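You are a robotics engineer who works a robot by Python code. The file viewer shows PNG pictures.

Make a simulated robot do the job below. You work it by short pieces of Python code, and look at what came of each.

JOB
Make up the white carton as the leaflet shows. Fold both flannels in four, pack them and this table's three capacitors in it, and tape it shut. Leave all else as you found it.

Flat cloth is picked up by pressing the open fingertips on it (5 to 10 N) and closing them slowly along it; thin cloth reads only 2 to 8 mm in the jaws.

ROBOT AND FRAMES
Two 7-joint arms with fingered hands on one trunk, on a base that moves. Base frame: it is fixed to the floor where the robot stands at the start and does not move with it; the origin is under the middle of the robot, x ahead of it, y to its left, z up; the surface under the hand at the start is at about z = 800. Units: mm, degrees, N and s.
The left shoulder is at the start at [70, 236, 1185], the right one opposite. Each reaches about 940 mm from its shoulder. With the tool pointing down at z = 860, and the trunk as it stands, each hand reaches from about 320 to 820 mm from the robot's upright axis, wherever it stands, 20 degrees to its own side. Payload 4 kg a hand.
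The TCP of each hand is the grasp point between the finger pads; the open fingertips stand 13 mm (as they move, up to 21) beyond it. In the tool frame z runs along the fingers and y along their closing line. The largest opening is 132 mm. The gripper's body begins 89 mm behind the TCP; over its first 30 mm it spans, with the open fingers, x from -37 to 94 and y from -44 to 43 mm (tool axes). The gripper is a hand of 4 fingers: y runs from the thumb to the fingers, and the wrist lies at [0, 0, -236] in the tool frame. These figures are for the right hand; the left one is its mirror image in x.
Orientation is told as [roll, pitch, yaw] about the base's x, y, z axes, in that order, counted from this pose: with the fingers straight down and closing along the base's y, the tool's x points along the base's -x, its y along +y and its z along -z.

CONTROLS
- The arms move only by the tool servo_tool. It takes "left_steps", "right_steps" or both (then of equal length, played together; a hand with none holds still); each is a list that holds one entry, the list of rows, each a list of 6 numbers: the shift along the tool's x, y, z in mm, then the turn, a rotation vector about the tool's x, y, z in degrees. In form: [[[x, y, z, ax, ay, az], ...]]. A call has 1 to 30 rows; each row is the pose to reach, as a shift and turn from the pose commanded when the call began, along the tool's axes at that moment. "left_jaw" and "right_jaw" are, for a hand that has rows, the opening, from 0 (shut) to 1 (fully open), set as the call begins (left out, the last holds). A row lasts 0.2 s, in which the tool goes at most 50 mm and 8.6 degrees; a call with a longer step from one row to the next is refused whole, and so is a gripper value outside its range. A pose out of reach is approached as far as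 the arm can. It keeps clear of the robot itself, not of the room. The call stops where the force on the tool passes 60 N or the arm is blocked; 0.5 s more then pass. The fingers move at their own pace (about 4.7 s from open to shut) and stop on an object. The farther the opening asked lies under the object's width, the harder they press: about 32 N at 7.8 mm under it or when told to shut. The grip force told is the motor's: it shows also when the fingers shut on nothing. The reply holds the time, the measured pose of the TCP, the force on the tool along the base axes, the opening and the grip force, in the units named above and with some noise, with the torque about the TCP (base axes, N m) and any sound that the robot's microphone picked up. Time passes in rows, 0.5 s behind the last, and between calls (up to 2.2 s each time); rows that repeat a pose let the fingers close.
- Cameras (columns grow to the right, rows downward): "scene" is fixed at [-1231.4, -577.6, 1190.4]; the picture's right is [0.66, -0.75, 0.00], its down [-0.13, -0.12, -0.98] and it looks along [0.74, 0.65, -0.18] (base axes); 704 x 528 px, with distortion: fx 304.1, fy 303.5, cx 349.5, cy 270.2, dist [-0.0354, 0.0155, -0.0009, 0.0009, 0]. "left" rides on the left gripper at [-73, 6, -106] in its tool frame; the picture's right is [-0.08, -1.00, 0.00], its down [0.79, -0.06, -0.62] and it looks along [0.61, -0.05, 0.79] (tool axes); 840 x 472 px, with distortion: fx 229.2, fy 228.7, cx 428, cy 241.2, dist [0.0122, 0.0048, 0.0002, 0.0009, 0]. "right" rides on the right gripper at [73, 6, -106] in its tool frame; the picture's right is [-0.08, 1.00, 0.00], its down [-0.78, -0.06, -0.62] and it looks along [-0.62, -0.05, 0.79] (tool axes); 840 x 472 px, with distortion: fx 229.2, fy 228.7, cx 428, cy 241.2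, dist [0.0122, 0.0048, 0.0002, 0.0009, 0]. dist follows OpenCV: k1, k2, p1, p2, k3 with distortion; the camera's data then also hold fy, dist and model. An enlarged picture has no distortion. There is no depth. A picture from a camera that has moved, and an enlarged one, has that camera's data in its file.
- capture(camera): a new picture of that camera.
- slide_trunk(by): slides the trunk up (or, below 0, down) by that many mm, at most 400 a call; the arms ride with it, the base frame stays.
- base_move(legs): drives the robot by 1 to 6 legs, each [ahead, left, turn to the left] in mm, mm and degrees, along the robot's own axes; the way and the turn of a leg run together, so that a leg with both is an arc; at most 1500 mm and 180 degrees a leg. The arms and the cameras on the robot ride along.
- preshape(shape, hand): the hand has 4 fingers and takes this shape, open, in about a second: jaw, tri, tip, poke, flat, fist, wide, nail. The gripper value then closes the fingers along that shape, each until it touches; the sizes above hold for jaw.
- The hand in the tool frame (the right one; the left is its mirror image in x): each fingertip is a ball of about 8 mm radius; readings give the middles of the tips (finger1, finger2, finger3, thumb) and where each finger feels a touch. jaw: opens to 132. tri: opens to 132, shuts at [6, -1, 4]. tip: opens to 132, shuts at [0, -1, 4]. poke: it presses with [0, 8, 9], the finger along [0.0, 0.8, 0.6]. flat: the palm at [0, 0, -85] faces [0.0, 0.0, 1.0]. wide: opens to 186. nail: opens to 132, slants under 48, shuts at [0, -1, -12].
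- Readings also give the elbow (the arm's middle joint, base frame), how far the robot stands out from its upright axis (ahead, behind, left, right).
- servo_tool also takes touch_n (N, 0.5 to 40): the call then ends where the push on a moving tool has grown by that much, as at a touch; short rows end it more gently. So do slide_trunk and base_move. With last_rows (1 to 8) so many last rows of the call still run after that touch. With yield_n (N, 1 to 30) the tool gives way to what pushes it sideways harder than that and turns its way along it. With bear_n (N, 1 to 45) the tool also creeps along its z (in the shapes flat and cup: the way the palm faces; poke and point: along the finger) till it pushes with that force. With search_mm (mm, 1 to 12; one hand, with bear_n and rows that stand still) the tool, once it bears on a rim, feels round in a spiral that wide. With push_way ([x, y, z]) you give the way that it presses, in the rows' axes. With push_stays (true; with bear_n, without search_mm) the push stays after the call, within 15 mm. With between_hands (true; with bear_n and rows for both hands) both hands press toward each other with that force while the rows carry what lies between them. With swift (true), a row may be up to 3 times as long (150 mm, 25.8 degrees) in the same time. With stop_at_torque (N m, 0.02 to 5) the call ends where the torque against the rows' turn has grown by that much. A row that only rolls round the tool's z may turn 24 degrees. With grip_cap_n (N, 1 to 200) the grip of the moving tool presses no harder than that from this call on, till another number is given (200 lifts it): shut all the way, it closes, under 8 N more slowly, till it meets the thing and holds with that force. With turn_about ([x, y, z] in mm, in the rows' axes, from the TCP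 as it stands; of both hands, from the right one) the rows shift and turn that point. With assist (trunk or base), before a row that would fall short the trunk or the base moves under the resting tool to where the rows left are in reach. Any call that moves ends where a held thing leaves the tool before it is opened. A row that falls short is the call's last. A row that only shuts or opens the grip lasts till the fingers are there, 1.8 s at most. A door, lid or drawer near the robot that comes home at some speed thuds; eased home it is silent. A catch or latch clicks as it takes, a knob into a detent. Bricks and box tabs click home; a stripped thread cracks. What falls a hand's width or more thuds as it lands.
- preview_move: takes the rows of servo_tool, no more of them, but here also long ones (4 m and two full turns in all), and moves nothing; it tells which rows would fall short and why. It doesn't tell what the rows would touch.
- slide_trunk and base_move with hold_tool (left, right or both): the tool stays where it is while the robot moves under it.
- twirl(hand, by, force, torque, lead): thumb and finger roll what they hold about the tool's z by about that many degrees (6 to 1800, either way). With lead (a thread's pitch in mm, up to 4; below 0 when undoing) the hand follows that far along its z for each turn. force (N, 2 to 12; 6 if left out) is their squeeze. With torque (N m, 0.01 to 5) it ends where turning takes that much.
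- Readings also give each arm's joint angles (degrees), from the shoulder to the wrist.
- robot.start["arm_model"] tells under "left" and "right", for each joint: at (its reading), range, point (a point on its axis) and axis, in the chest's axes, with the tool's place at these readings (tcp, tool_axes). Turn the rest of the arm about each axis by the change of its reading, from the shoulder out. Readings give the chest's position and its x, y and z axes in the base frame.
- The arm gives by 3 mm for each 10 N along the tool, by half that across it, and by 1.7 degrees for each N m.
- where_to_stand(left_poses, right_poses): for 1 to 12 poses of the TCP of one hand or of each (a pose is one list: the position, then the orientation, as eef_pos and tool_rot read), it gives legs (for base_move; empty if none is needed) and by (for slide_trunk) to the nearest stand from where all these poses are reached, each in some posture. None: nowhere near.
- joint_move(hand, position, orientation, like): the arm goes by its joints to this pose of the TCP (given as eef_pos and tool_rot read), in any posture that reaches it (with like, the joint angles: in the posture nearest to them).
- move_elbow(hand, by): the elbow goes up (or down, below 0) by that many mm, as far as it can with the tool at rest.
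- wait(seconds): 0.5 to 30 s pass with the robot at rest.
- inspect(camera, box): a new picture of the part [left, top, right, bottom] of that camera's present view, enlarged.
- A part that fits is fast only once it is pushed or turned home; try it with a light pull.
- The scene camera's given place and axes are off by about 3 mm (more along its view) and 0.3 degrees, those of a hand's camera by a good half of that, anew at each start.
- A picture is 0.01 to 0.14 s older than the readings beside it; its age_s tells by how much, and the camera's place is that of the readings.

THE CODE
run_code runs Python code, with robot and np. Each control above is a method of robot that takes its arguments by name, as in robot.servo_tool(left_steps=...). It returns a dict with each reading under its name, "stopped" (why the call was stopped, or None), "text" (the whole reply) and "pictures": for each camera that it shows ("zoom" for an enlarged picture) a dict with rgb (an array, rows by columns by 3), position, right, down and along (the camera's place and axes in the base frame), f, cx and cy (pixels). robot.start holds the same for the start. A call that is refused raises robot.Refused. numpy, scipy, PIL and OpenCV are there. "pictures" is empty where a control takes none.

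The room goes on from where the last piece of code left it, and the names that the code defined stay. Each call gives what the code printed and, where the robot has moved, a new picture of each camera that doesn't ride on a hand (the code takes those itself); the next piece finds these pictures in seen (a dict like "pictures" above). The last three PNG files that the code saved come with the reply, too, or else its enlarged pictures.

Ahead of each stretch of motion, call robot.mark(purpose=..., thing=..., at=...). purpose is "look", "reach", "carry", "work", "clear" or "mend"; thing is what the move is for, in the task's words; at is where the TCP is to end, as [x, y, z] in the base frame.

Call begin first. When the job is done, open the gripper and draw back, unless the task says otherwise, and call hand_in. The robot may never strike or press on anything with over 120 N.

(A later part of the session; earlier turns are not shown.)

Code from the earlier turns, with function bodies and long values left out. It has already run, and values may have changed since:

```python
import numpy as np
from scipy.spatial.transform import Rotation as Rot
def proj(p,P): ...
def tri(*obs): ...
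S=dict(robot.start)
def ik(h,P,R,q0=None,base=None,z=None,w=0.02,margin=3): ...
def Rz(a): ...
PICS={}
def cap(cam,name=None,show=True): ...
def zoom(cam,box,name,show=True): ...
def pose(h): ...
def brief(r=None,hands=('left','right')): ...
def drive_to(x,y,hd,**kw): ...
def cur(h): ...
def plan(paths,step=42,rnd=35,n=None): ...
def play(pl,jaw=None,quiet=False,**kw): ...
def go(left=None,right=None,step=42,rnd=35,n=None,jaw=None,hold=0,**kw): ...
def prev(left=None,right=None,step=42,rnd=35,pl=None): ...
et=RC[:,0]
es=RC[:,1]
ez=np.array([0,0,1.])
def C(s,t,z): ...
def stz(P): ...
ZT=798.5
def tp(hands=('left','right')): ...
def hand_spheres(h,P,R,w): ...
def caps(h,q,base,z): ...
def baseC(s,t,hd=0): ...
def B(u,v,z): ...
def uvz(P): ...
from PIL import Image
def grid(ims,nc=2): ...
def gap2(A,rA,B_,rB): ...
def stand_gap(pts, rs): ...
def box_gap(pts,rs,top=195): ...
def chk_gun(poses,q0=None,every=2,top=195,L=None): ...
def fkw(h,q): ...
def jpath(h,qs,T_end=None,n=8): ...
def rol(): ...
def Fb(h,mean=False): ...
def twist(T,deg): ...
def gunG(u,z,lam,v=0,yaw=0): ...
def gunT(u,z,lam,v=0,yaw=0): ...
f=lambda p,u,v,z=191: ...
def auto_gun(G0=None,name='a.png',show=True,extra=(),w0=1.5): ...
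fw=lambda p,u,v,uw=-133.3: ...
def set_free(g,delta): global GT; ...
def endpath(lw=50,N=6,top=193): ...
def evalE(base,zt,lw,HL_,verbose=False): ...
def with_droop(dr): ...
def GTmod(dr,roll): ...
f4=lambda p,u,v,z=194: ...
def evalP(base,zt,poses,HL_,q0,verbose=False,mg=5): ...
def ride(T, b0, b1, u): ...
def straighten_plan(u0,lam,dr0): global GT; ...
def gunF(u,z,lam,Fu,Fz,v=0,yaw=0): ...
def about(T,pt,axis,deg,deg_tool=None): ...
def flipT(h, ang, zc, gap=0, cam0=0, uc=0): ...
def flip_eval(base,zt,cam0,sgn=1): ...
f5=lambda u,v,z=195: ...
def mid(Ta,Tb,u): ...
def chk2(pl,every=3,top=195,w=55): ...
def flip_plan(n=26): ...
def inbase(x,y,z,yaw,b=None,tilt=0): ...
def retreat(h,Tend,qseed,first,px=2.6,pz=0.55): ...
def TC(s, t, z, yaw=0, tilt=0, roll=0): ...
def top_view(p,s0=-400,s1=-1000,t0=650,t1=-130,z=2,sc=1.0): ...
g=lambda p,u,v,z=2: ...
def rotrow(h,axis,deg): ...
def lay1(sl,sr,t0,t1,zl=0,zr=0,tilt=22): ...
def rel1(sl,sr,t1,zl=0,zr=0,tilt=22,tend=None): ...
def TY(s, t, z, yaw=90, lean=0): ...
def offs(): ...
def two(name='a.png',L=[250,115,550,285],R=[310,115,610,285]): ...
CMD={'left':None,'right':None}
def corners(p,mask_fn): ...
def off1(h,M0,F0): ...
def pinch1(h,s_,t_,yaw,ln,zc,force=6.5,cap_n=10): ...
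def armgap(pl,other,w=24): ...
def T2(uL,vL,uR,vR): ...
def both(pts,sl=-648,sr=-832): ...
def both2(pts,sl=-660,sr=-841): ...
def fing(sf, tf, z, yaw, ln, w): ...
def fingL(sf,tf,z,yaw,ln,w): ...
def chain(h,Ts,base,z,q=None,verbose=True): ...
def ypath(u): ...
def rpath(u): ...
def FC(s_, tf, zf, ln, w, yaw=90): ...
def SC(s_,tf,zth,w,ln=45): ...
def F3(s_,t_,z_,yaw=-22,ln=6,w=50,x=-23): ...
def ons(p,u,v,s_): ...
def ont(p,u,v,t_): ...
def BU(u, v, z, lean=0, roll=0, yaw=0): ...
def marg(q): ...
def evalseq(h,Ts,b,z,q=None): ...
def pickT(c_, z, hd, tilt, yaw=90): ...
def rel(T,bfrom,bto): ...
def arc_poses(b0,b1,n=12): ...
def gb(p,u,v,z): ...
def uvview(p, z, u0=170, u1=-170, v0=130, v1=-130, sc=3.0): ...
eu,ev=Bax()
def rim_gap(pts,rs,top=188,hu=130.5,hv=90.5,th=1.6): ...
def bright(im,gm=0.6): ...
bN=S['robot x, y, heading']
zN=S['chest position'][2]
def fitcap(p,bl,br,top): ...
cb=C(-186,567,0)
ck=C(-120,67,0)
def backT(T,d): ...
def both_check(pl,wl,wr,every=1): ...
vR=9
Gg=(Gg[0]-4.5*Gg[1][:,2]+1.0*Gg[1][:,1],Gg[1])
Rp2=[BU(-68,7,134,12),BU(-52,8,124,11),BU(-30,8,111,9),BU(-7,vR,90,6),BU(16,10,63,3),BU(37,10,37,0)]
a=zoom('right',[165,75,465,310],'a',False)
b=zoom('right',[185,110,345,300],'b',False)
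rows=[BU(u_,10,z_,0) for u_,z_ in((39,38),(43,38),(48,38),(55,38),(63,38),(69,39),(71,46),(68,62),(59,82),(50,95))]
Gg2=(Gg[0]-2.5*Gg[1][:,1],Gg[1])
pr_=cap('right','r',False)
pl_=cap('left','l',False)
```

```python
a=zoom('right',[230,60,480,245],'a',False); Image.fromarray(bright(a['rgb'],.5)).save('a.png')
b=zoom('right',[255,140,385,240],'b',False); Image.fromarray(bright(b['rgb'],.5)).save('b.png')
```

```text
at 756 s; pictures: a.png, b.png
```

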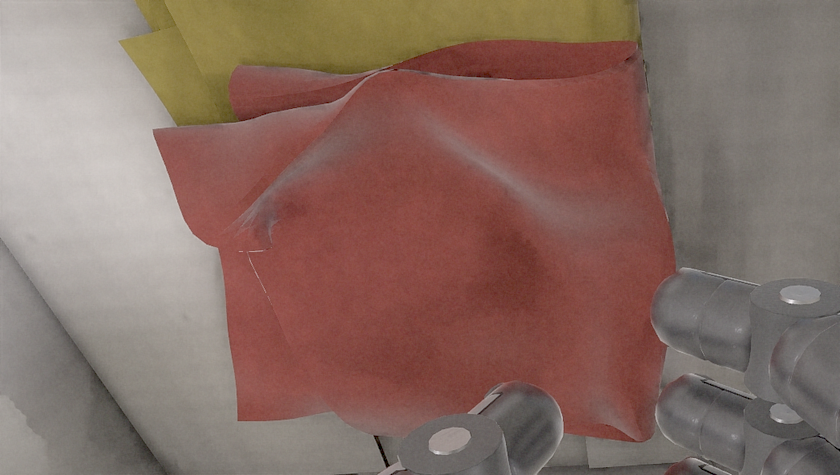

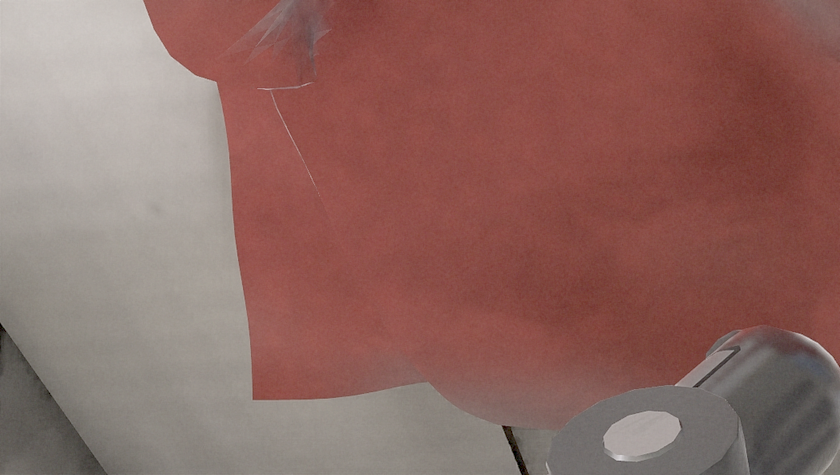

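```python
PG,RG=pose('left'); 
# where the green capacitor's foot is, in the tool frame
footG=RG.T@(C(416.5,515,0)-PG); upG=RG.T@ez; print(footG,upG)
def placeT(foot,up,u,v,z,Rt):  # tool pose that puts the foot at (u,v,z)
    return B(u,v,z)-Rt@foot,Rt
RtG=BU(0,0,0,0,-27)[1]; print('upright err',np.degrees(np.arccos((RtG@upG)[2])))
PLg=placeT(footG,upG,-17,29,18,RtG); print(uvz(PLg[0]),rim_gap(*hand_spheres('left',*PLg,45)))
bB=baseC(-130,-413,47)
for z in (1240,1180):
    print(z,'brown',chain('right',[inbase(430,-330,ZT+260,135,b=bB),pickT(cb,140,3,30,180),pickT(cb,44,3,27,180)],bB,z))
    print('  place',chain('right',[inbase(430,-330,ZT+260,135,b=bB),BU(-17,-20,270,0,27),BU(-17,-37,63,0,27)],bB,z))
    print('  black',chain('right',[inbase(430,-330,ZT+260,135,b=bB),pickT(ck,44,47,0,120),BU(17,5,250),BU(17,0,63,0,4)],bB,z))
```

```text
[20. -0. 40.] [-0.5 -0.  -0.9]
upright err 0.0891006500945797
[-17.   28.7  62.7] [91, 55, 29, 3]
1240 brown [(0, 279, 594, [143, 58, -132, 122, -81, 25, -79]), (0, 285, 484, [109, 57, -144, 49, -43, 11, -133]), (0, 274, 417, [90, 51, -141, 35, -33, 20, -128])]
  place [(0, 279, 594, [143, 58, -132, 122, -81, 25, -79]), (39, 144, 586, [119, -5, -144, 53, -81, 73, 39]), (15, 154, 434, [93, -9, -144, 36, -77, 62, 39])]
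  black [(0, 279, 594, [143, 58, -132, 122, -81, 25, -79]), (0, 229, 484, [119, 71, -144, 133, -64, -11, -64]), (0, 164, 574, [114, 5, -114, 65, -81, 31, 56]), (0, 174, 464, [96, 3, -120, 59, -69, 24, 57])]
1180 brown [(0, 271, 580, [154, 52, -138, 119, -81, 34, -81]), (0, 283, 451, [117, 57, -144, 49, -50, 12, -137]), (0, 280, 398, [100, 54, -142, 41, -41, 17, -133])]
  place [(0, 271, 580, [154, 52, -138, 119, -81, 34, -81]), (52, 143, 565, [126, -4, -144, 56, -81, 75, 40]), (14, 154, 418, [100, -8, -144, 42, -81, 66, 37])]
  black [(0, 271, 580, [154, 52, -138, 119, -81, 34, -81]), (0, 229, 444, [132, 73, -144, 138, -73, -2, -61]), (0, 153, 555, [122, 2, -121, 61, -81, 42, 53]), (0, 170, 452, [104, 3, -123, 63, -69, 30, 60])]
at 756 s; pictures: none, as the robot has not moved
```

```python
for psi in (-28,-38,-48,-58):
    Rt=Rz(psi)@RG; T=placeT(footG,upG,-17,-34,18,Rt); Th=(T[0]+ez*215,Rt)
    print(psi,rim_gap(*hand_spheres('left',*T,43)),rim_gap(*hand_spheres('left',*T,48)),chain('left',[(PG+ez*80,RG),Th,T],bN,zN))
for z in (1240,1180):
    print(z,'place brown',chain('right',[pickT(cb,140,3,30,180),BU(-17,30,270,0,-27,180),BU(-17,37,63,0,-27,180)],bB,z,q=[109,57,-144,49,-43,11,-133]),rim_gap(*hand_spheres('right',*BU(-17,37,63,0,-27,180),45)))
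    for yw in (0,180):
        print('  black',yw,chain('right',[inbase(430,-330,ZT+260,135,b=bB),BU(17,5,250,0,0,yw),BU(17,4,63,0,0,yw)],bB,z),rim_gap(*hand_spheres('right',*BU(17,4,63,0,0,yw),45)))
```

```text
-28 [31, 80, 68, -2] [31, 80, 67, -3] [(0, 237, 452, [95, 32, -126, 35, -48, 15, -144]), (0, 193, 624, [127, 30, -108, 126, -71, -1, -92]), (0, 208, 495, [102, 24, -124, 120, -57, -31, -97])]
-38 [33, 76, 61, 2] [33, 76, 61, 2] [(0, 237, 452, [95, 32, -126, 35, -48, 15, -144]), (0, 199, 614, [126, 34, -108, 127, -67, -1, -104]), (0, 211, 487, [101, 29, -123, 121, -51, -30, -114])]
-48 [38, 72, 56, 8] [38, 71, 56, 7] [(0, 237, 452, [95, 32, -126, 35, -48, 15, -144]), (0, 207, 602, [125, 38, -108, 127, -64, 1, -118]), (0, 217, 479, [100, 34, -123, 121, -46, -27, -130])]
-58 [45, 69, 53, 15] [45, 68, 52, 14] [(0, 237, 452, [95, 32, -126, 35, -48, 15, -144]), (0, 217, 592, [124, 42, -109, 126, -60, 4, -131]), (0, 227, 473, [99, 38, -122, 120, -42, -23, -145])]
1240 place brown [(0, 285, 484, [109, 57, -144, 49, -43, 11, -133]), (0, 191, 623, [125, 19, -121, 97, -61, 4, -103]), (0, 196, 505, [104, 14, -130, 91, -47, -13, -105])] [89, 57, 21, 12]
  black 0 [(0, 279, 594, [143, 58, -132, 122, -81, 25, -79]), (0, 164, 574, [114, 5, -114, 65, -81, 31, 56]), (0, 179, 468, [97, 5, -119, 64, -67, 18, 60])] [57, 89, 22, -4]
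  black 180 [(0, 279, 594, [143, 58, -132, 122, -81, 25, -79]), (0, 153, 620, [124, 1, -133, 72, -60, 45, -111]), (0, 167, 511, [105, 1, -136, 70, -50, 29, -107])] [55, 91, -11, 30]
1180 place brown [(0, 283, 451, [117, 57, -144, 49, -50, 12, -137]), (0, 189, 588, [130, 19, -118, 95, -65, 10, -106]), (0, 194, 481, [110, 16, -127, 95, -52, -9, -104])] [89, 57, 21, 12]
  black 0 [(0, 271, 580, [154, 52, -138, 119, -81, 34, -81]), (0, 153, 555, [122, 2, -121, 61, -81, 42, 53]), (0, 174, 457, [105, 5, -121, 69, -67, 25, 63])] [57, 89, 22, -4]
  black 180 [(0, 271, 580, [154, 52, -138, 119, -81, 34, -81]), (0, 145, 596, [132, -2, -139, 71, -56, 55, -110]), (0, 158, 501, [114, 0, -139, 74, -47, 35, -103])] [55, 91, -11, 30]
at 756 s; pictures: none, as the robot has not moved
```

```python
RtG=Rz(-52)@RG; PLg=placeT(footG,upG,-17,-34,18,RtG)
Lp=[(PG+ez*55-et*8+es*4,RG),(C(470,330,225),Rz(-15)@RG),(B(-5,90,268),Rz(-40)@RG),(PLg[0]+ez*200+ev*8,RtG),(PLg[0]+ez*100+ev*3,RtG),(PLg[0]+ez*12,RtG)]
plL=plan({'left':Lp},step=44,rnd=45); n=len(plL['left']); print(n)
TRv=inbase(440,-320,ZT+265,128)
Rp=[BU(42,6,215,0),(B(35,-70,262),BU(0,0,0,0,0,10)[1]),TRv]
plR=plan({'right':Rp},step=46,rnd=40); m=len(plR['right']); print(m)
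pl={'left':plL['left'],'right':plR['right']+[plR['right'][-1]]*(n-m)}
both_check(pl,35,20)
prev(pl=pl)
```

```text
21
15
0 l [-235  412   60] e0 st26 rim207 low36 | r [ 49   9 110] e0 st229 rim25 low97 gap 153
1 l [-226  409   89] e0 st31 rim234 low66 | r [ 47   8 144] e0 st231 rim31 low130 gap 177
2 l [-202  397  121] e0 st43 rim242 low97 | r [ 44   6 188] e0 st239 rim45 low174 gap 213
3 l [-171  382  145] e0 st60 rim232 low121 | r [ 40 -15 226] e0 st261 rim52 low212 gap 242
4 l [-140  366  168] e0 st74 rim215 low145 | r [ 37 -52 250] e0 st286 rim49 low236 gap 274
5 l [-109  351  192] e0 st89 rim203 low169 | r [ 33 -94 261] e0 st314 rim60 low248 gap 304
6 l [-79 332 215] e0 st102 rim192 low191 | r [  28 -138  263] e0 st343 rim67 low249 gap 334
7 l [-59 299 230] e0 st101 rim168 low206 | r [  24 -183  263] e0 st372 rim94 low249 gap 355
8 l [-48 259 238] e0 st98 rim136 low214 | r [  20 -227  263] e0 st402 rim132 low250 gap 369
9 l [-38 219 245] e0 st95 rim104 low221 | r [  16 -271  264] e0 st431 rim173 low250 gap 384
10 l [-28 179 252] e0 st98 rim76 low229 | r [  11 -315  264] e0 st461 rim215 low250 gap 393
11 l [-17 139 259] e0 st116 rim62 low236 | r [   7 -359  264] e0 st491 rim255 low251 gap 398
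12 l [-10  98 265] e0 st142 rim63 low241 | r [   3 -403  265] e0 st520 rim296 low251 gap 404
13 l [ -9  56 266] e0 st168 rim55 low243 | r [   0 -436  265] e0 st542 rim326 low251 gap 399
14 l [-13  15 264] e0 st196 rim67 low241 | r [  -2 -452  265] e0 st553 rim340 low252 gap 377
15 l [-16 -21 245] e0 st219 rim60 low222 | r [  -2 -452  265] e0 st553 rim340 low252 gap 348
16 l [-17 -29 205] e0 st215 rim28 low181 | r [  -2 -452  265] e0 st553 rim340 low252 gap 348
17 l [-17 -31 163] e0 st208 rim17 low139 | r [  -2 -452  265] e0 st553 rim340 low252 gap 356
18 l [-17 -32 121] e0 st206 rim13 low97 | r [  -2 -452  265] e0 st553 rim340 low252 gap 363
19 l [-17 -33  89] e0 st207 rim12 low66 | r [  -2 -452  265] e0 st553 rim340 low252 gap 366
20 l [-17 -34  75] e0 st207 rim12 low51 | r [  -2 -452  265] e0 st553 rim340 low252 gap 368
{'left': [101, 36, -121, 121, -46, -25, -135], 'right': [141, 56, -130, 120, -81, 25, -72]}
every row is in reach
left fingertips at the last pose, as now bent (base frame): [[653.0, -60.0, 879.0], [661.0, -37.0, 867.0], [647.0, -19.0, 858.0], [614.0, -50.0, 869.0]]
right fingertips at the last pose, as now bent (base frame): [[290.0, -323.0, 1058.0], [291.0, -300.0, 1058.0], [293.0, -277.0, 1058.0], [329.0, -302.0, 1059.0]]
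at 756 s; pictures: scene
```

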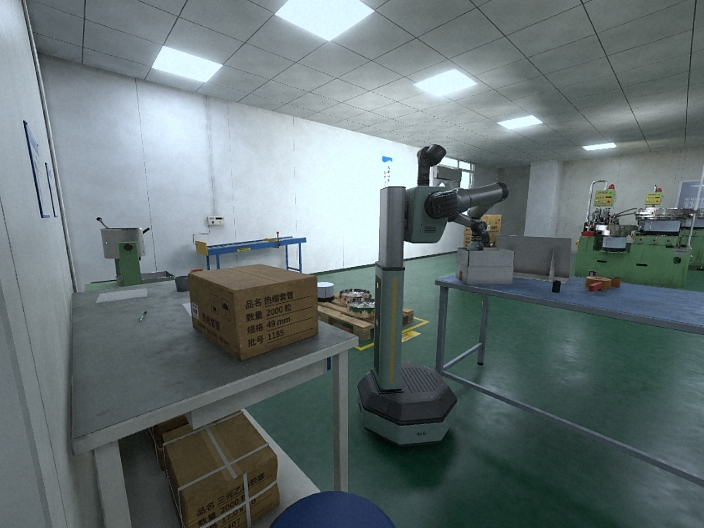

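```python
robot.mark(purpose='carry',thing='green capacitor',at=[float(x) for x in PLg[0]])
r=play(pl,jaw={'right':54/132})
pl_=cap('left','l',False)
Image.fromarray(bright(pl_['rgb'])).save('a.png')
Image.fromarray(bright(uvview(pl_,17,140,-140,100,-100,3))).save('b.png')
```

```text
t 761.8 stopped=None base=[195.1, 231.3, -41.9] chestz=1239.9
 L P[638.2, -41.4, 872.6] rpy[-0.3, -26.9, -73.5] F[0.4, -0.3, -0.9] M[0.02, 0.06, 0.0] w20.0 g17.7 q[100, 37, -120, 121, -46, -25, -136]
 R P[309.7, -301.5, 1062.3] rpy[0.0, -0.2, 85.8] F[-0.1, -0.4, 0.8] M[0.07, -0.01, -0.01] w53.2 g0.1 q[141, 56, -130, 120, -81, 26, -71]
  >> left_touch: [[-17.5, 7.7, -0.1], [1.3, 19.4, 4.9], [18.2, 11.0, 10.5], [0.6, -15.4, 2.8]] | left joints allow a turn about the tool's z of: [40.0, -320.0] | right joints allow a turn about the tool's z of: [240.0, -100.0]
at 762 s; pictures: scene, a.png, b.png
```

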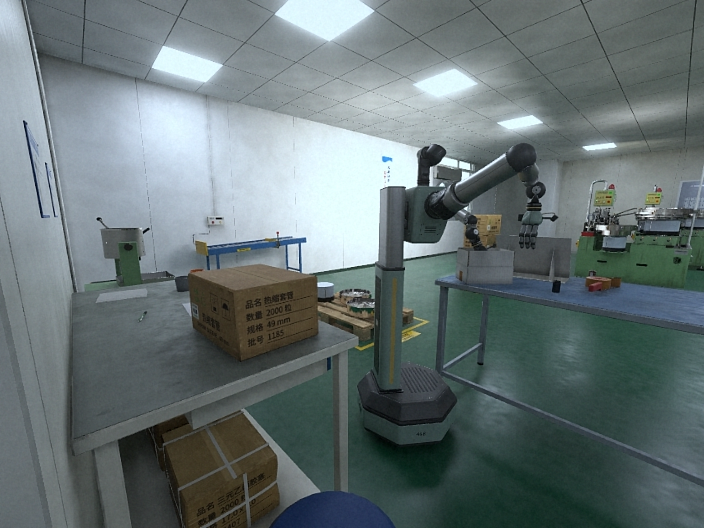

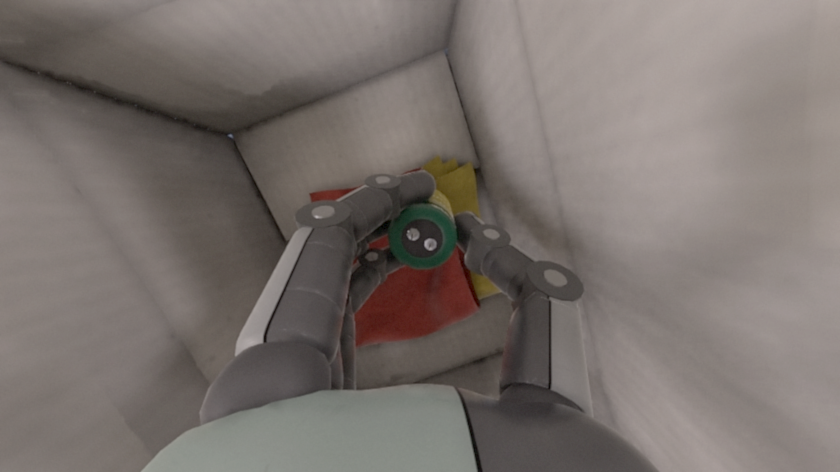

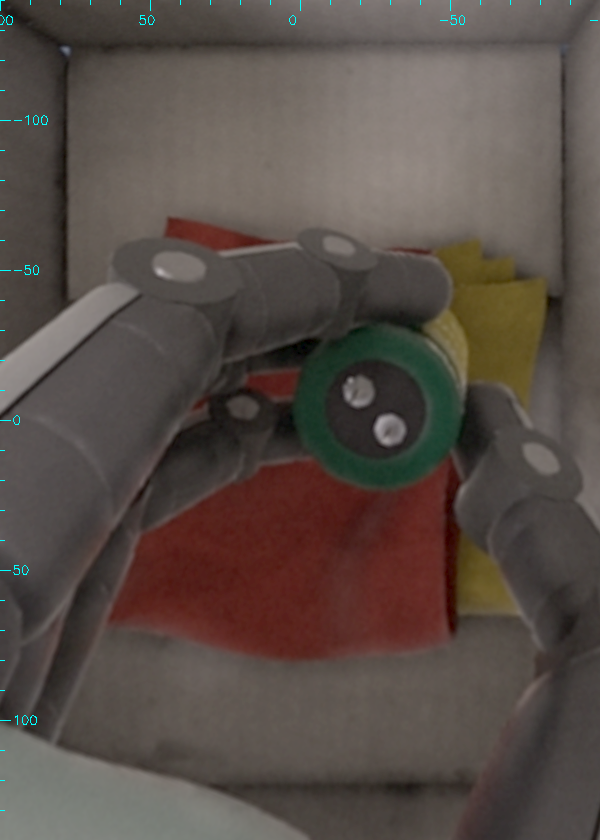

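```python
PICS['rA']=pr_
a=zoom('left',[285,140,505,305],'a',False); Image.fromarray(bright(a['rgb'],.55)).save('a.png')
b=zoom('left',[295,165,375,225],'b',False); Image.fromarray(bright(b['rgb'],.55)).save('b.png')
print(uvz(a['position']),uvz(pr_['position']))
X=tri((pl_,310,193),(pr_,286,223)); print(uvz(X[0]),X[1:])
```

```text
[-36.6 -34.6 202.4] [ 55.1 -64.1 200.4]
[-62.2  27.4  51.1] ([1.6, 1.6],)
at 762 s; pictures: a.png, b.png
```

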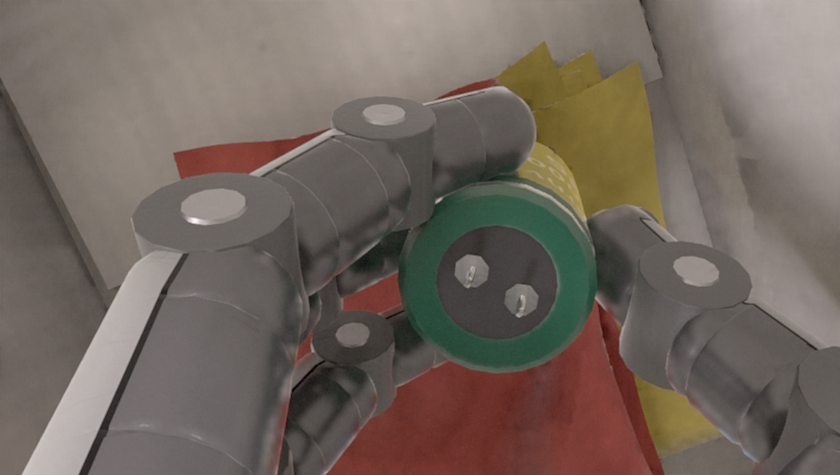

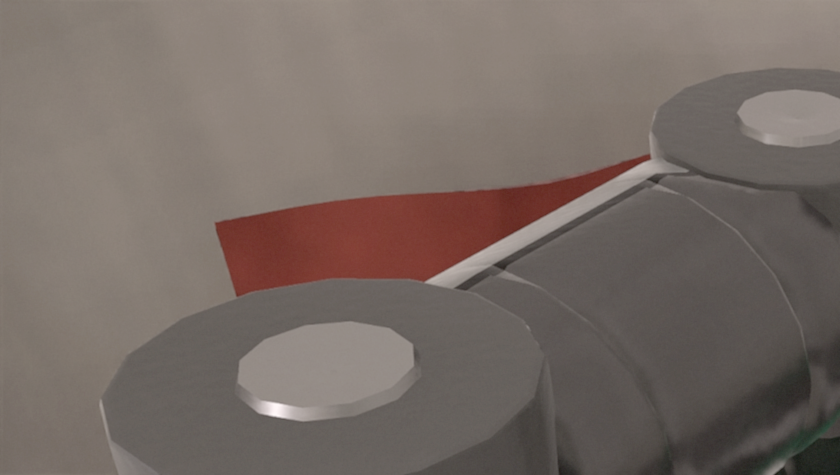

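```python
P0,R0_=cur('left')
Rc=Rot.from_rotvec(np.cross(ez,-ev)*np.radians(5.5)).as_matrix()@R0_
Te=(P0-ez*16+ev*1.0,Rc)
print(rim_gap(*hand_spheres('left',*Te,44)))
pl=plan({'left':[(P0-ez*6+ev*1.0,Rc),Te]},n=6,rnd=4)
r=play(pl,touch_n=2.0)
print(uvz(pose('left')[0]))
pl_=cap('left','l',False)
a=zoom('left',[285,140,505,305],'a',False); Image.fromarray(bright(a['rgb'],.55)).save('a.png')
```

```text
[40, 71, 57, 8]
t 763.7 stopped=stopped in row 6 (left hand): the force on the tool changed by as much as was asked; the commanded pose now lies on the row's line, as far along as the tool got base=[195.1, 231.3, -41.9] chestz=1239.9
 L P[639.4, -40.6, 862.3] rpy[5.5, -24.6, -76.0] F[0.1, -0.2, -1.3] M[-0.02, -0.01, 0.03] w20.4 g18.0 q[100, 32, -120, 120, -52, -27, -132]
  >> left_touch: [[-16.7, 6.9, -0.1], [-0.2, 18.8, 5.1], [18.3, 10.1, 9.9], [0.7, -15.8, 2.5]] | left joints allow a turn about the tool's z of: [50.0, -310.0] | stopped in row 6 (left hand): the force on the tool changed by as much as was asked; the commanded pose now lies on the row's line, as far along as the tool got
[-18.6 -31.6  63.8]
at 764 s; pictures: scene, a.png
```

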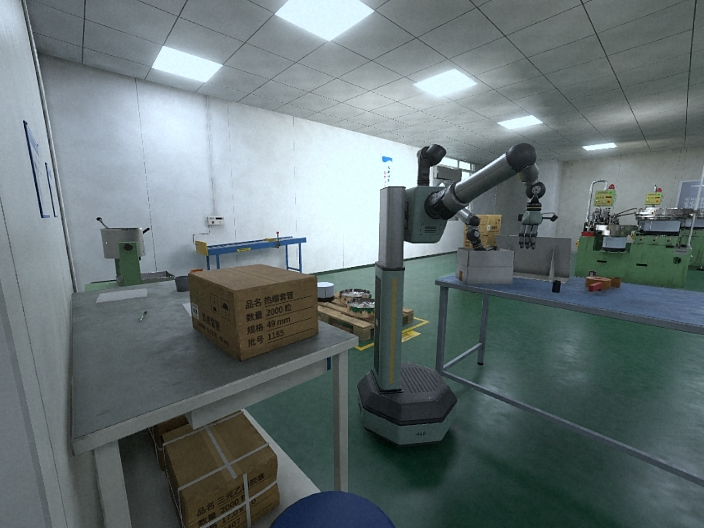

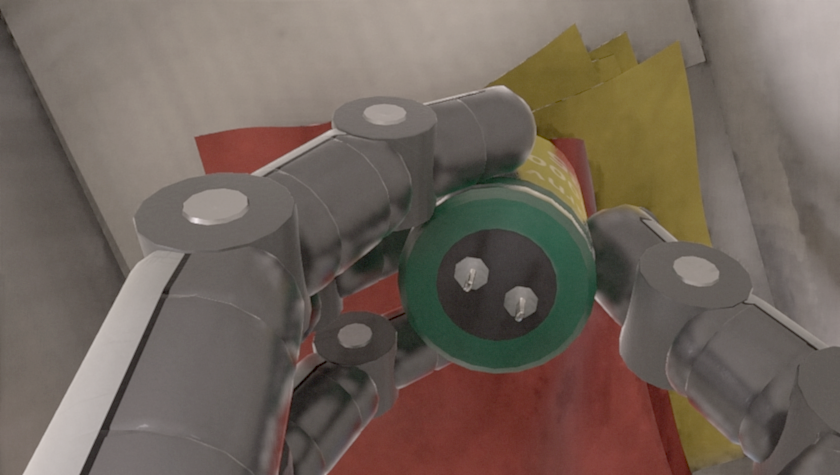

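```python
P0,R0_=pose('left')
r=play({'left':[(P0-ez*1.5,R0_),(P0-ez*3,R0_)]})
print(uvz(pose('left')[0]))
a=zoom('left',[285,140,505,305],'a',False); Image.fromarray(bright(a['rgb'],.55)).save('a.png')
```

```text
t 764.5 stopped=None base=[195.1, 231.3, -41.9] chestz=1239.9
 L P[638.8, -40.1, 860.0] rpy[5.5, -24.6, -76.0] F[0.2, -0.1, -0.9] M[-0.03, -0.01, 0.03] w20.8 g17.9 q[100, 32, -120, 120, -52, -27, -132]
  >> left_touch: [[-16.8, 6.9, 0.6], [0.1, 19.3, 4.4], [17.6, 10.6, 10.3], [1.1, -15.8, 3.3]] | left joints allow a turn about the tool's z of: [50.0, -310.0]
[-17.9 -31.7  61.5]
at 765 s; pictures: scene, a.png
```

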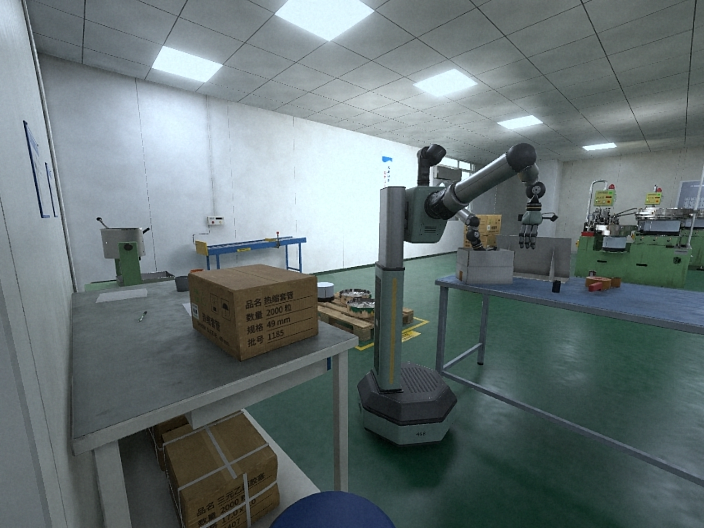

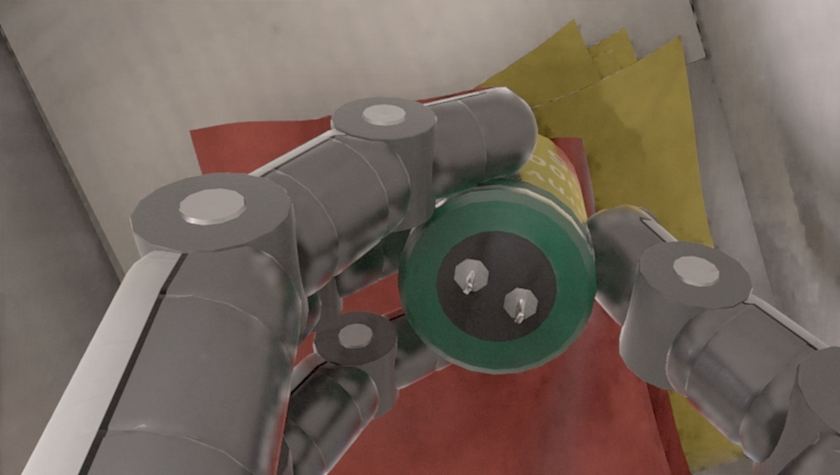

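```python
P0,R0_=cur('left')
r=play({'left':[(P0-ez*d_,R0_) for d_ in(2,4,6,7.5)]},touch_n=2.0)
print(uvz(pose('left')[0]))
a=zoom('left',[285,140,505,305],'a',False); Image.fromarray(bright(a['rgb'],.55)).save('a.png')
```

```text
t 765.8 stopped=None base=[195.1, 231.3, -41.9] chestz=1239.9
 L P[638.5, -40.5, 852.3] rpy[5.5, -24.6, -76.0] F[0.1, -0.2, 1.0] M[0.04, -0.02, 0.05] w20.8 g18.1 q[99, 32, -121, 119, -51, -28, -133]
  >> left_touch: [[-16.4, 6.6, -0.4], [-0.4, 18.8, 4.3], [17.3, 10.0, 9.5], [1.6, -15.9, 3.6]] | left joints allow a turn about the tool's z of: [50.0, -320.0]
[-18.  -32.2  53.8]
at 766 s; pictures: scene, a.png
```

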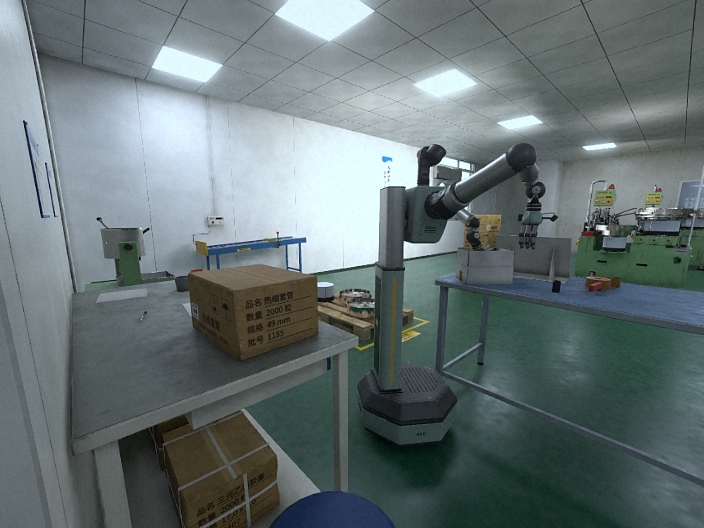

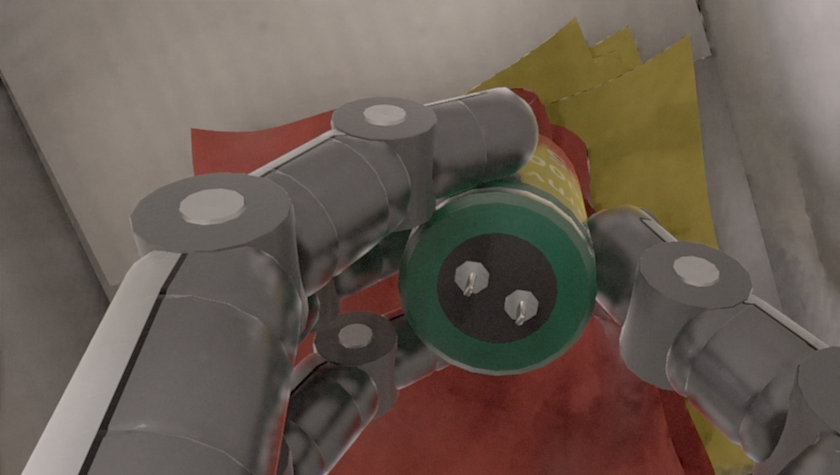

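```python
from scipy.optimize import least_squares
def fit_cyl(p,top_pts,inner_pts,pins,bot_pts,x0):
    def geom(x):
        Tc=B(*x[:3]); ax=x[3]*eu+x[4]*ev+ez; ax/=np.linalg.norm(ax); e1=np.cross(ax,ev); e1/=np.linalg.norm(e1); e2=np.cross(ax,e1); return Tc,ax,e1,e2
    th=np.linspace(0,2*np.pi,240)
    def circ(c_,r_,e1,e2): return np.array([proj(p,c_+r_*(np.cos(t)*e1+np.sin(t)*e2))[:2] for t in th])
    def res(x):
        Tc,ax,e1,e2=geom(x); o=[]
        for pts,c_,r_ in((top_pts,Tc-ax*1.5,17.3),(inner_pts,Tc,10.3),(bot_pts,Tc-ax*59,17.3)):
            K=circ(c_,r_,e1,e2); o+=[np.linalg.norm(K-q,axis=1).min() for q in pts]
        return o
    s_=least_squares(res,x0,diff_step=1e-2,x_scale=[1,1,1,.02,.02]); return s_.x,np.round(s_.fun,1)
x,e=fit_cyl(a,[(400,281),(596,283),(498,374)],[(437,288),(557,288),(497,233),(497,343)],None,[(548,140),(566,155),(578,175)],[-12,-30,72,.1,.1])
print(x.round(2),e,'tilt',np.degrees(np.arctan(np.hypot(x[3],x[4]))), 'cam',uvz(a['position']))
```

```text
[-12.1 -29.9  71.6   0.1   0.1] [0.  0.1 0.3 0.1 0.  0.3 0.  0.2 0.  0.1] tilt 8.318146982708715 cam [-35.7 -46.4 181.5]
at 766 s; pictures: none, as the robot has not moved
```

```python
def fit_cyl(p,top_pts,inner_pts,bot_pts,x0,Hc=59):
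    def geom(x):
        Tc=B(*x[:3]); ax=x[3]*eu+x[4]*ev+ez; ax/=np.linalg.norm(ax); e1=np.cross(ax,ev); e1/=np.linalg.norm(e1); e2=np.cross(ax,e1); return Tc,ax,e1,e2
    th=np.linspace(0,2*np.pi,1440)
    def circ(c_,r_,e1,e2): return proj(p,c_+r_*(np.outer(np.cos(th),e1)+np.outer(np.sin(th),e2)))
    def res(x):
        Tc,ax,e1,e2=geom(x); o=[]
        for pts,c_,r_ in((top_pts,Tc-ax*1.5,17.3),(inner_pts,Tc,10.6),(bot_pts,Tc-ax*Hc,17.3)):
            K=circ(c_,r_,e1,e2); m=K.mean(0)
            for q in pts:
                d=np.linalg.norm(K-q,axis=1); i=d.argmin(); o.append(d[i]*np.sign(np.linalg.norm(np.array(q)-m)-np.linalg.norm(K[i]-m)))
        return o
    s_=least_squares(res,np.array(x0,float),diff_step=None,jac=lambda x:np.array([(np.array(res(x+d))-np.array(res(x-d)))/(2*d.max()) for d in np.diag([.3,.3,.5,.01,.01])]).T); return s_.x,np.round(s_.fun,1)
x,e=fit_cyl(a,[(400,281),(596,283),(498,374)],[(437,288),(557,288),(497,233),(497,343)],[(548,140),(566,155),(578,175)],[-12,-30,72,.1,.1])
print(x.round(2),e,'tilt',np.degrees(np.arctan(np.hypot(x[3],x[4]))))
```

```text
[-14.5 -28.9  69.8   0.2   0.1] [ 0.2  0.2  1.5 -0.6 -0.6 -0.2 -1.5  0.3 -0.  -0.1] tilt 10.319303723654805
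at 766 s; pictures: none, as the robot has not moved
```

```python
P0,R0_=cur('left')
def rot(dirv,deg): return Rot.from_rotvec(np.cross(ez,dirv/np.linalg.norm(dirv))*np.radians(deg)).as_matrix()
R1=rot(-eu-0.15*ev,4.5)@R0_; R2=rot(-eu-0.15*ev,9)@R0_
rows=[(P0+ez*5+eu*0.5,R1),(P0+ez*6+eu*1.5,R2),(P0+ez*2+eu*1.5,R2),(P0+eu*1.5-ez*0.3,R2)]
print(rim_gap(*hand_spheres('left',*rows[-1],44)))
r=play({'left':rows})
a=zoom('left',[285,140,505,305],'a',False); Image.fromarray(bright(a['rgb'],.55)).save('a.png')
```

```text
[57, 58, 57, 8]
t 767.4 stopped=None base=[195.1, 231.3, -41.9] chestz=1239.9
 L P[637.7, -39.4, 852.2] rpy[2.8, -16.2, -75.0] F[-0.2, -0.6, 0.8] M[0.05, 0.02, 0.03] w20.8 g17.9 q[100, 29, -119, 113, -56, -16, -132]
  >> left_touch: [[-17.0, 6.9, -0.1], [0.2, 18.9, 5.2], [18.2, 10.5, 9.1], [1.4, -15.7, 3.2]] | left joints allow a turn about the tool's z of: [50.0, -310.0]
at 767 s; pictures: scene, a.png
```

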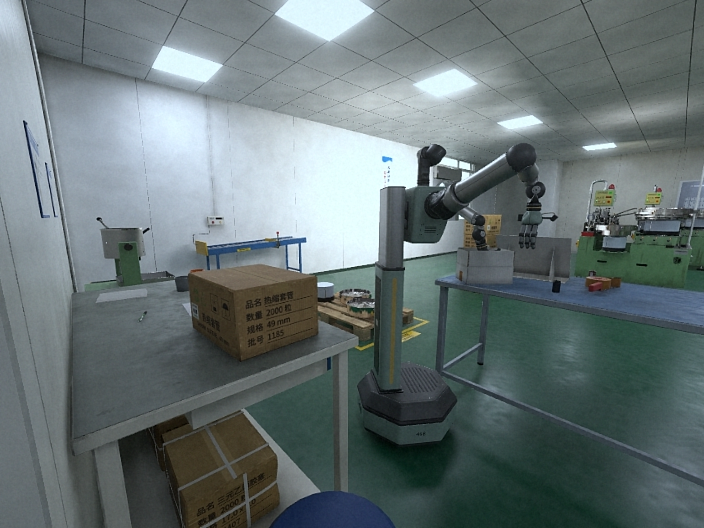

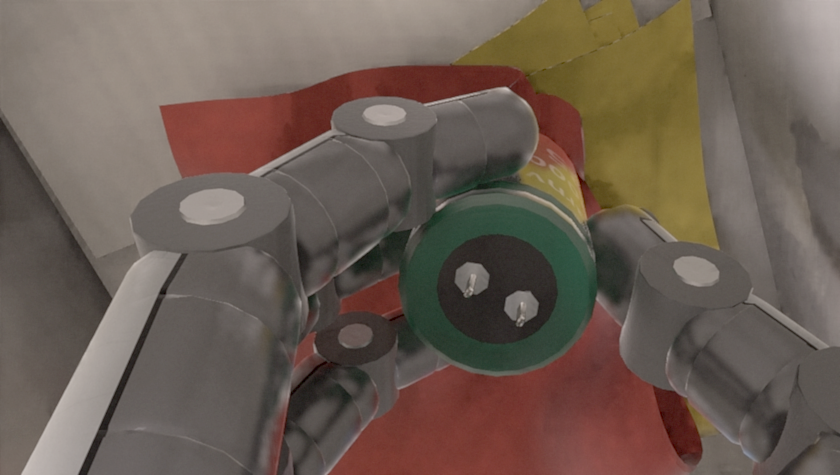

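```python
P0,R0_=cur('left')
robot.mark(purpose='clear',thing='green capacitor',at=[float(x) for x in P0+ez*85])
rows=[(P0,R0_)]*4+plan({'left':[(P0+ez*40+eu*2,R0_),(P0+ez*85+eu*22+ev*14,R0_)]},step=26,rnd=20)['left']
r=play({'left':rows},jaw={'left':47/132})
plB=cap('left','l',False)
Image.fromarray(bright(plB['rgb'])).save('a.png')
Image.fromarray(bright(uvview(plB,17,140,-140,100,-100,3))).save('b.png')
print(uvz(plB['position']))
```

```text
t 771.2 stopped=None base=[195.1, 231.3, -41.9] chestz=1239.9
 L P[634.2, -12.7, 936.2] rpy[2.8, -16.2, -75.0] F[0.0, -0.5, -0.2] M[0.06, 0.0, 0.03] w48.0 g0.0 q[109, 34, -114, 123, -64, -8, -126]
  >> left joints allow a turn about the tool's z of: [50.0, -300.0]
[-30.7 -34.9 260.6]
at 771 s; pictures: scene, a.png, b.png
```

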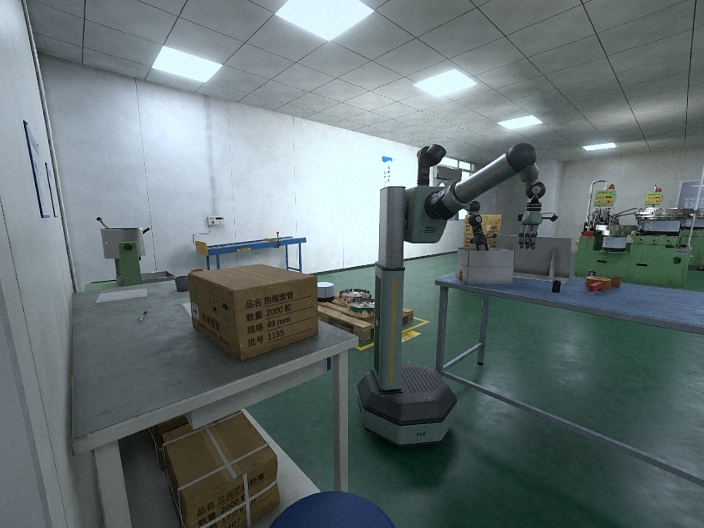

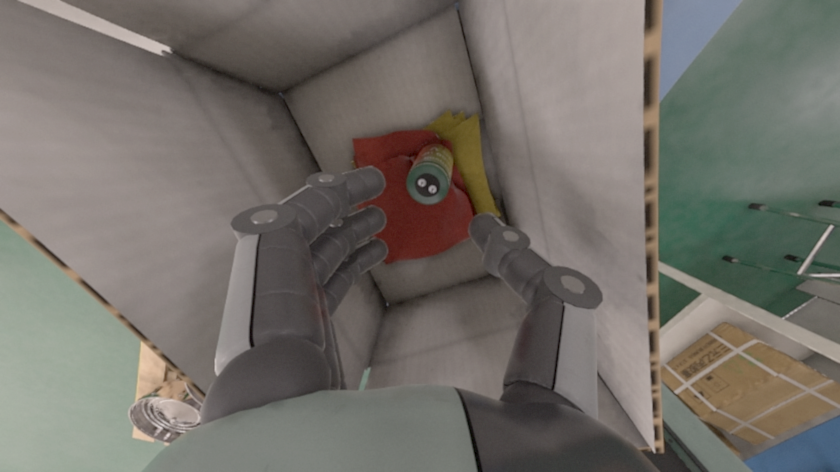

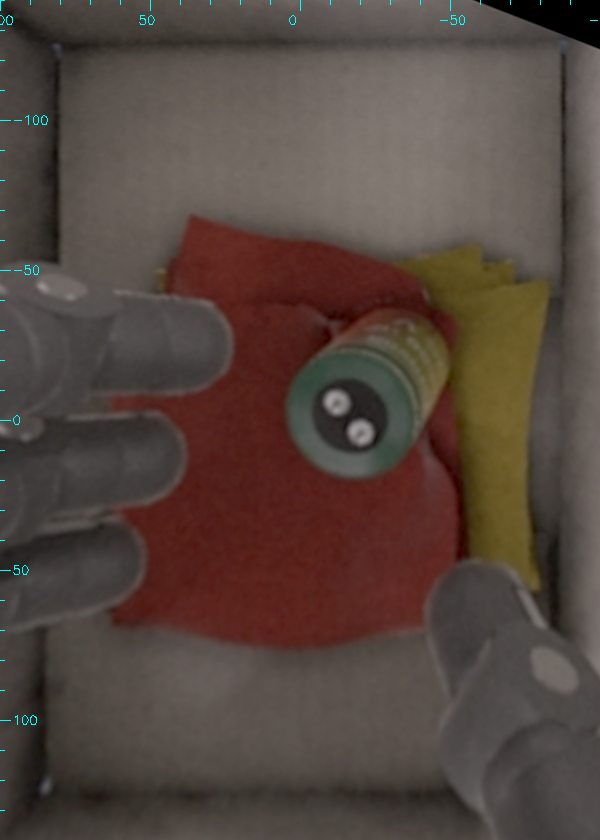

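```python
a=zoom('left',[335,100,495,220],'a',False); Image.fromarray(bright(a['rgb'],.5)).save('a.png')
b=zoom('left',[345,120,435,180],'b',False); Image.fromarray(bright(b['rgb'],.45)).save('b.png')
X=tri((plB,353,139),(PICS['rA'],286,223)); print(uvz(X[0]),X[1:])
```

```text
[-62.5  26.   50.6] ([0.1, 0.1],)
at 771 s; pictures: a.png, b.png
```

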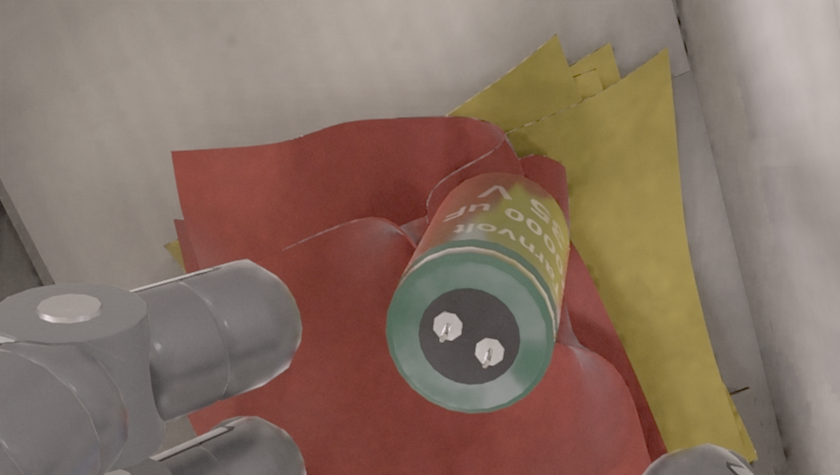

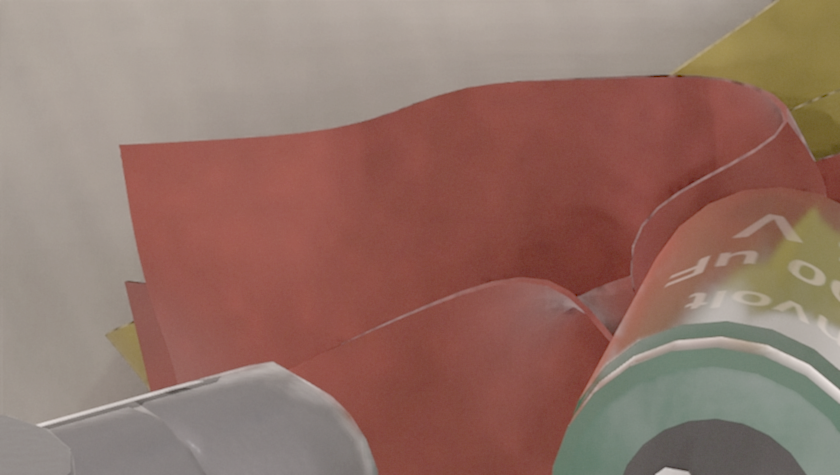

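```python
bN=np.array(S['robot x, y, heading']); bB=baseC(-135,-415,47)
TLv=inbase(490,310,ZT+262,90)
P0,R0_=cur('left')
pl=plan({'left':[(B(10,-5,235),mid(cur('left'),TLv,0.15)),TLv]},step=44,rnd=40)
both_check(pl,48,54,every=2)
qL=ik('left',*TLv,q0=[130,35,-120,110,-70,20,-20])[0]; qR=np.array(S['right_joint angles'])
for b in arc_poses(bN,bB,10):
    o=[]
    for h,q,T in(('left',qL,TLv),('right',qR,cur('right'))):
        T2_=rel(T,bN,b); a_,ra=caps(h,q,b,1240); hs,hr_=hand_spheres(h,*T2_,54); A_=np.vstack([a_,hs]); rA=np.r_[ra,hr_]
        o.append((stz(T2_[0]).round().astype(int).tolist(),round(stand_gap(A_,rA)),round(box_gap(A_,rA,190)),'minx',round((A_[:,0]-rA).min())))
    print(np.round(b),stz([b[0],b[1],ZT]).round()[:2],o)
```

```text
0 l [  6 -16 151] e0 st206 rim22 low133 gap 355
2 l [  9  -7 215] e0 st212 rim45 low196 gap 354
4 l [ 12  14 238] e0 st207 rim51 low218 gap 369
6 l [ 15  39 242] e0 st197 rim42 low222 gap 392
8 l [ 18  65 245] e0 st183 rim39 low226 gap 411
10 l [ 21  90 249] e0 st176 rim43 low231 gap 434
12 l [ 24 115 253] e0 st178 rim50 low235 gap 456
14 l [ 27 140 256] e0 st158 rim61 low240 gap 478
16 l [ 30 165 260] e0 st144 rim75 low246 gap 503
18 l [ 32 179 262] e0 st140 rim83 low248 gap 519
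{'left': [133, 49, -125, 109, -81, 25, -37], 'right': [141, 55, -130, 119, -81, 25, -72]}
[195. 231. -42.] [ 449. -422.] [([425, 157, 262], 140, 81, 'minx', 347), ([-65, -242, 265], 548, 330, 'minx', -38)]
[152. 185. -34.] [ 397. -460.] [([456, 117, 262], 189, 76, 'minx', 283), ([-85, -209, 265], 518, 320, 'minx', -5)]
[115. 133. -26.] [ 341. -489.] [([481, 73, 262], 240, 70, 'minx', 222), ([-101, -172, 265], 485, 305, 'minx', 19)]
[ 86.  76. -17.] [ 281. -511.] [([500, 26, 262], 291, 85, 'minx', 166), ([-111, -134, 265], 451, 285, 'minx', 25)]
[66. 16. -9.] [ 219. -524.] [([512, -23, 262], 341, 97, 'minx', 115), ([-116, -95, 265], 416, 262, 'minx', 39)]
[ 54. -46.  -1.] [ 155. -527.] [([516, -73, 262], 390, 120, 'minx', 71), ([-115, -55, 265], 381, 239, 'minx', 62)]
[  51. -110.    7.] [  92. -522.] [([514, -124, 262], 437, 152, 'minx', 34), ([-109, -16, 265], 340, 215, 'minx', 92)]
[  58. -173.   15.] [  30. -508.] [([504, -174, 262], 482, 184, 'minx', 5), ([-97, 21, 265], 296, 190, 'minx', 129)]
[  73. -235.   23.] [ -29. -485.] [([487, -221, 262], 523, 210, 'minx', -15), ([-80, 57, 265], 255, 166, 'minx', 173)]
[  97. -294.   32.] [ -85. -454.] [([464, -266, 262], 559, 223, 'minx', -25), ([-58, 90, 265], 219, 143, 'minx', 221)]
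[ 129. -349.   40.] [-135. -415.] [([435, -308, 262], 591, 237, 'minx', -35), ([-31, 119, 265], 187, 122, 'minx', 275)]
at 771 s; pictures: none, as the robot has not moved
```

```python
robot.mark(purpose='clear',thing='carton',at=[float(x) for x in TLv[0]])
r=play(pl,jaw={'left':20/132})
bB=baseC(-140,-418,47)
robot.mark(purpose='reach',thing='brown capacitor',at=[float(x) for x in cb+ez*44])
r=drive_to(*bB); CMD['left']=CMD['right']=None; brief(r)
print(stz([*S['robot x, y, heading'][:2],ZT]))
pl_=cap('left','l',False); pr_=cap('right','r',False)
Image.fromarray(grid([bright(pl_['rgb'],.8),bright(pr_['rgb'],.8)])).save('a.png')
```

```text
t 776.0 stopped=None base=[195.1, 231.3, -41.9] chestz=1240.0
 L P[765.4, 135.9, 1059.7] rpy[-0.1, 0.0, 48.2] F[0.1, -0.3, -0.3] M[0.03, 0.01, 0.02] w20.0 g0.1 q[138, 48, -131, 111, -76, 26, -35]
  >> left joints allow a turn about the tool's z of: [140.0, -200.0]
t 780.1 stopped=None base=[125.3, -349.2, 39.9] chestz=1240.1
 L P[302.5, 204.4, 1059.4] rpy[-0.1, 0.1, 130.3] F[0.1, 0.0, 0.0] M[0.02, 0.01, 0.03] w20.0 g0.1 q[138, 48, -131, 111, -76, 26, -35]
 R P[672.0, -306.7, 1062.9] rpy[0.0, -0.2, 167.9] F[0.7, 0.0, 0.6] M[0.0, 0.12, -0.01] w53.2 g0.1 q[141, 56, -130, 120, -81, 26, -71]
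  >> cut short: leg 1
[-136.1 -418.4    0. ]
at 780 s; pictures: scene, a.png
```

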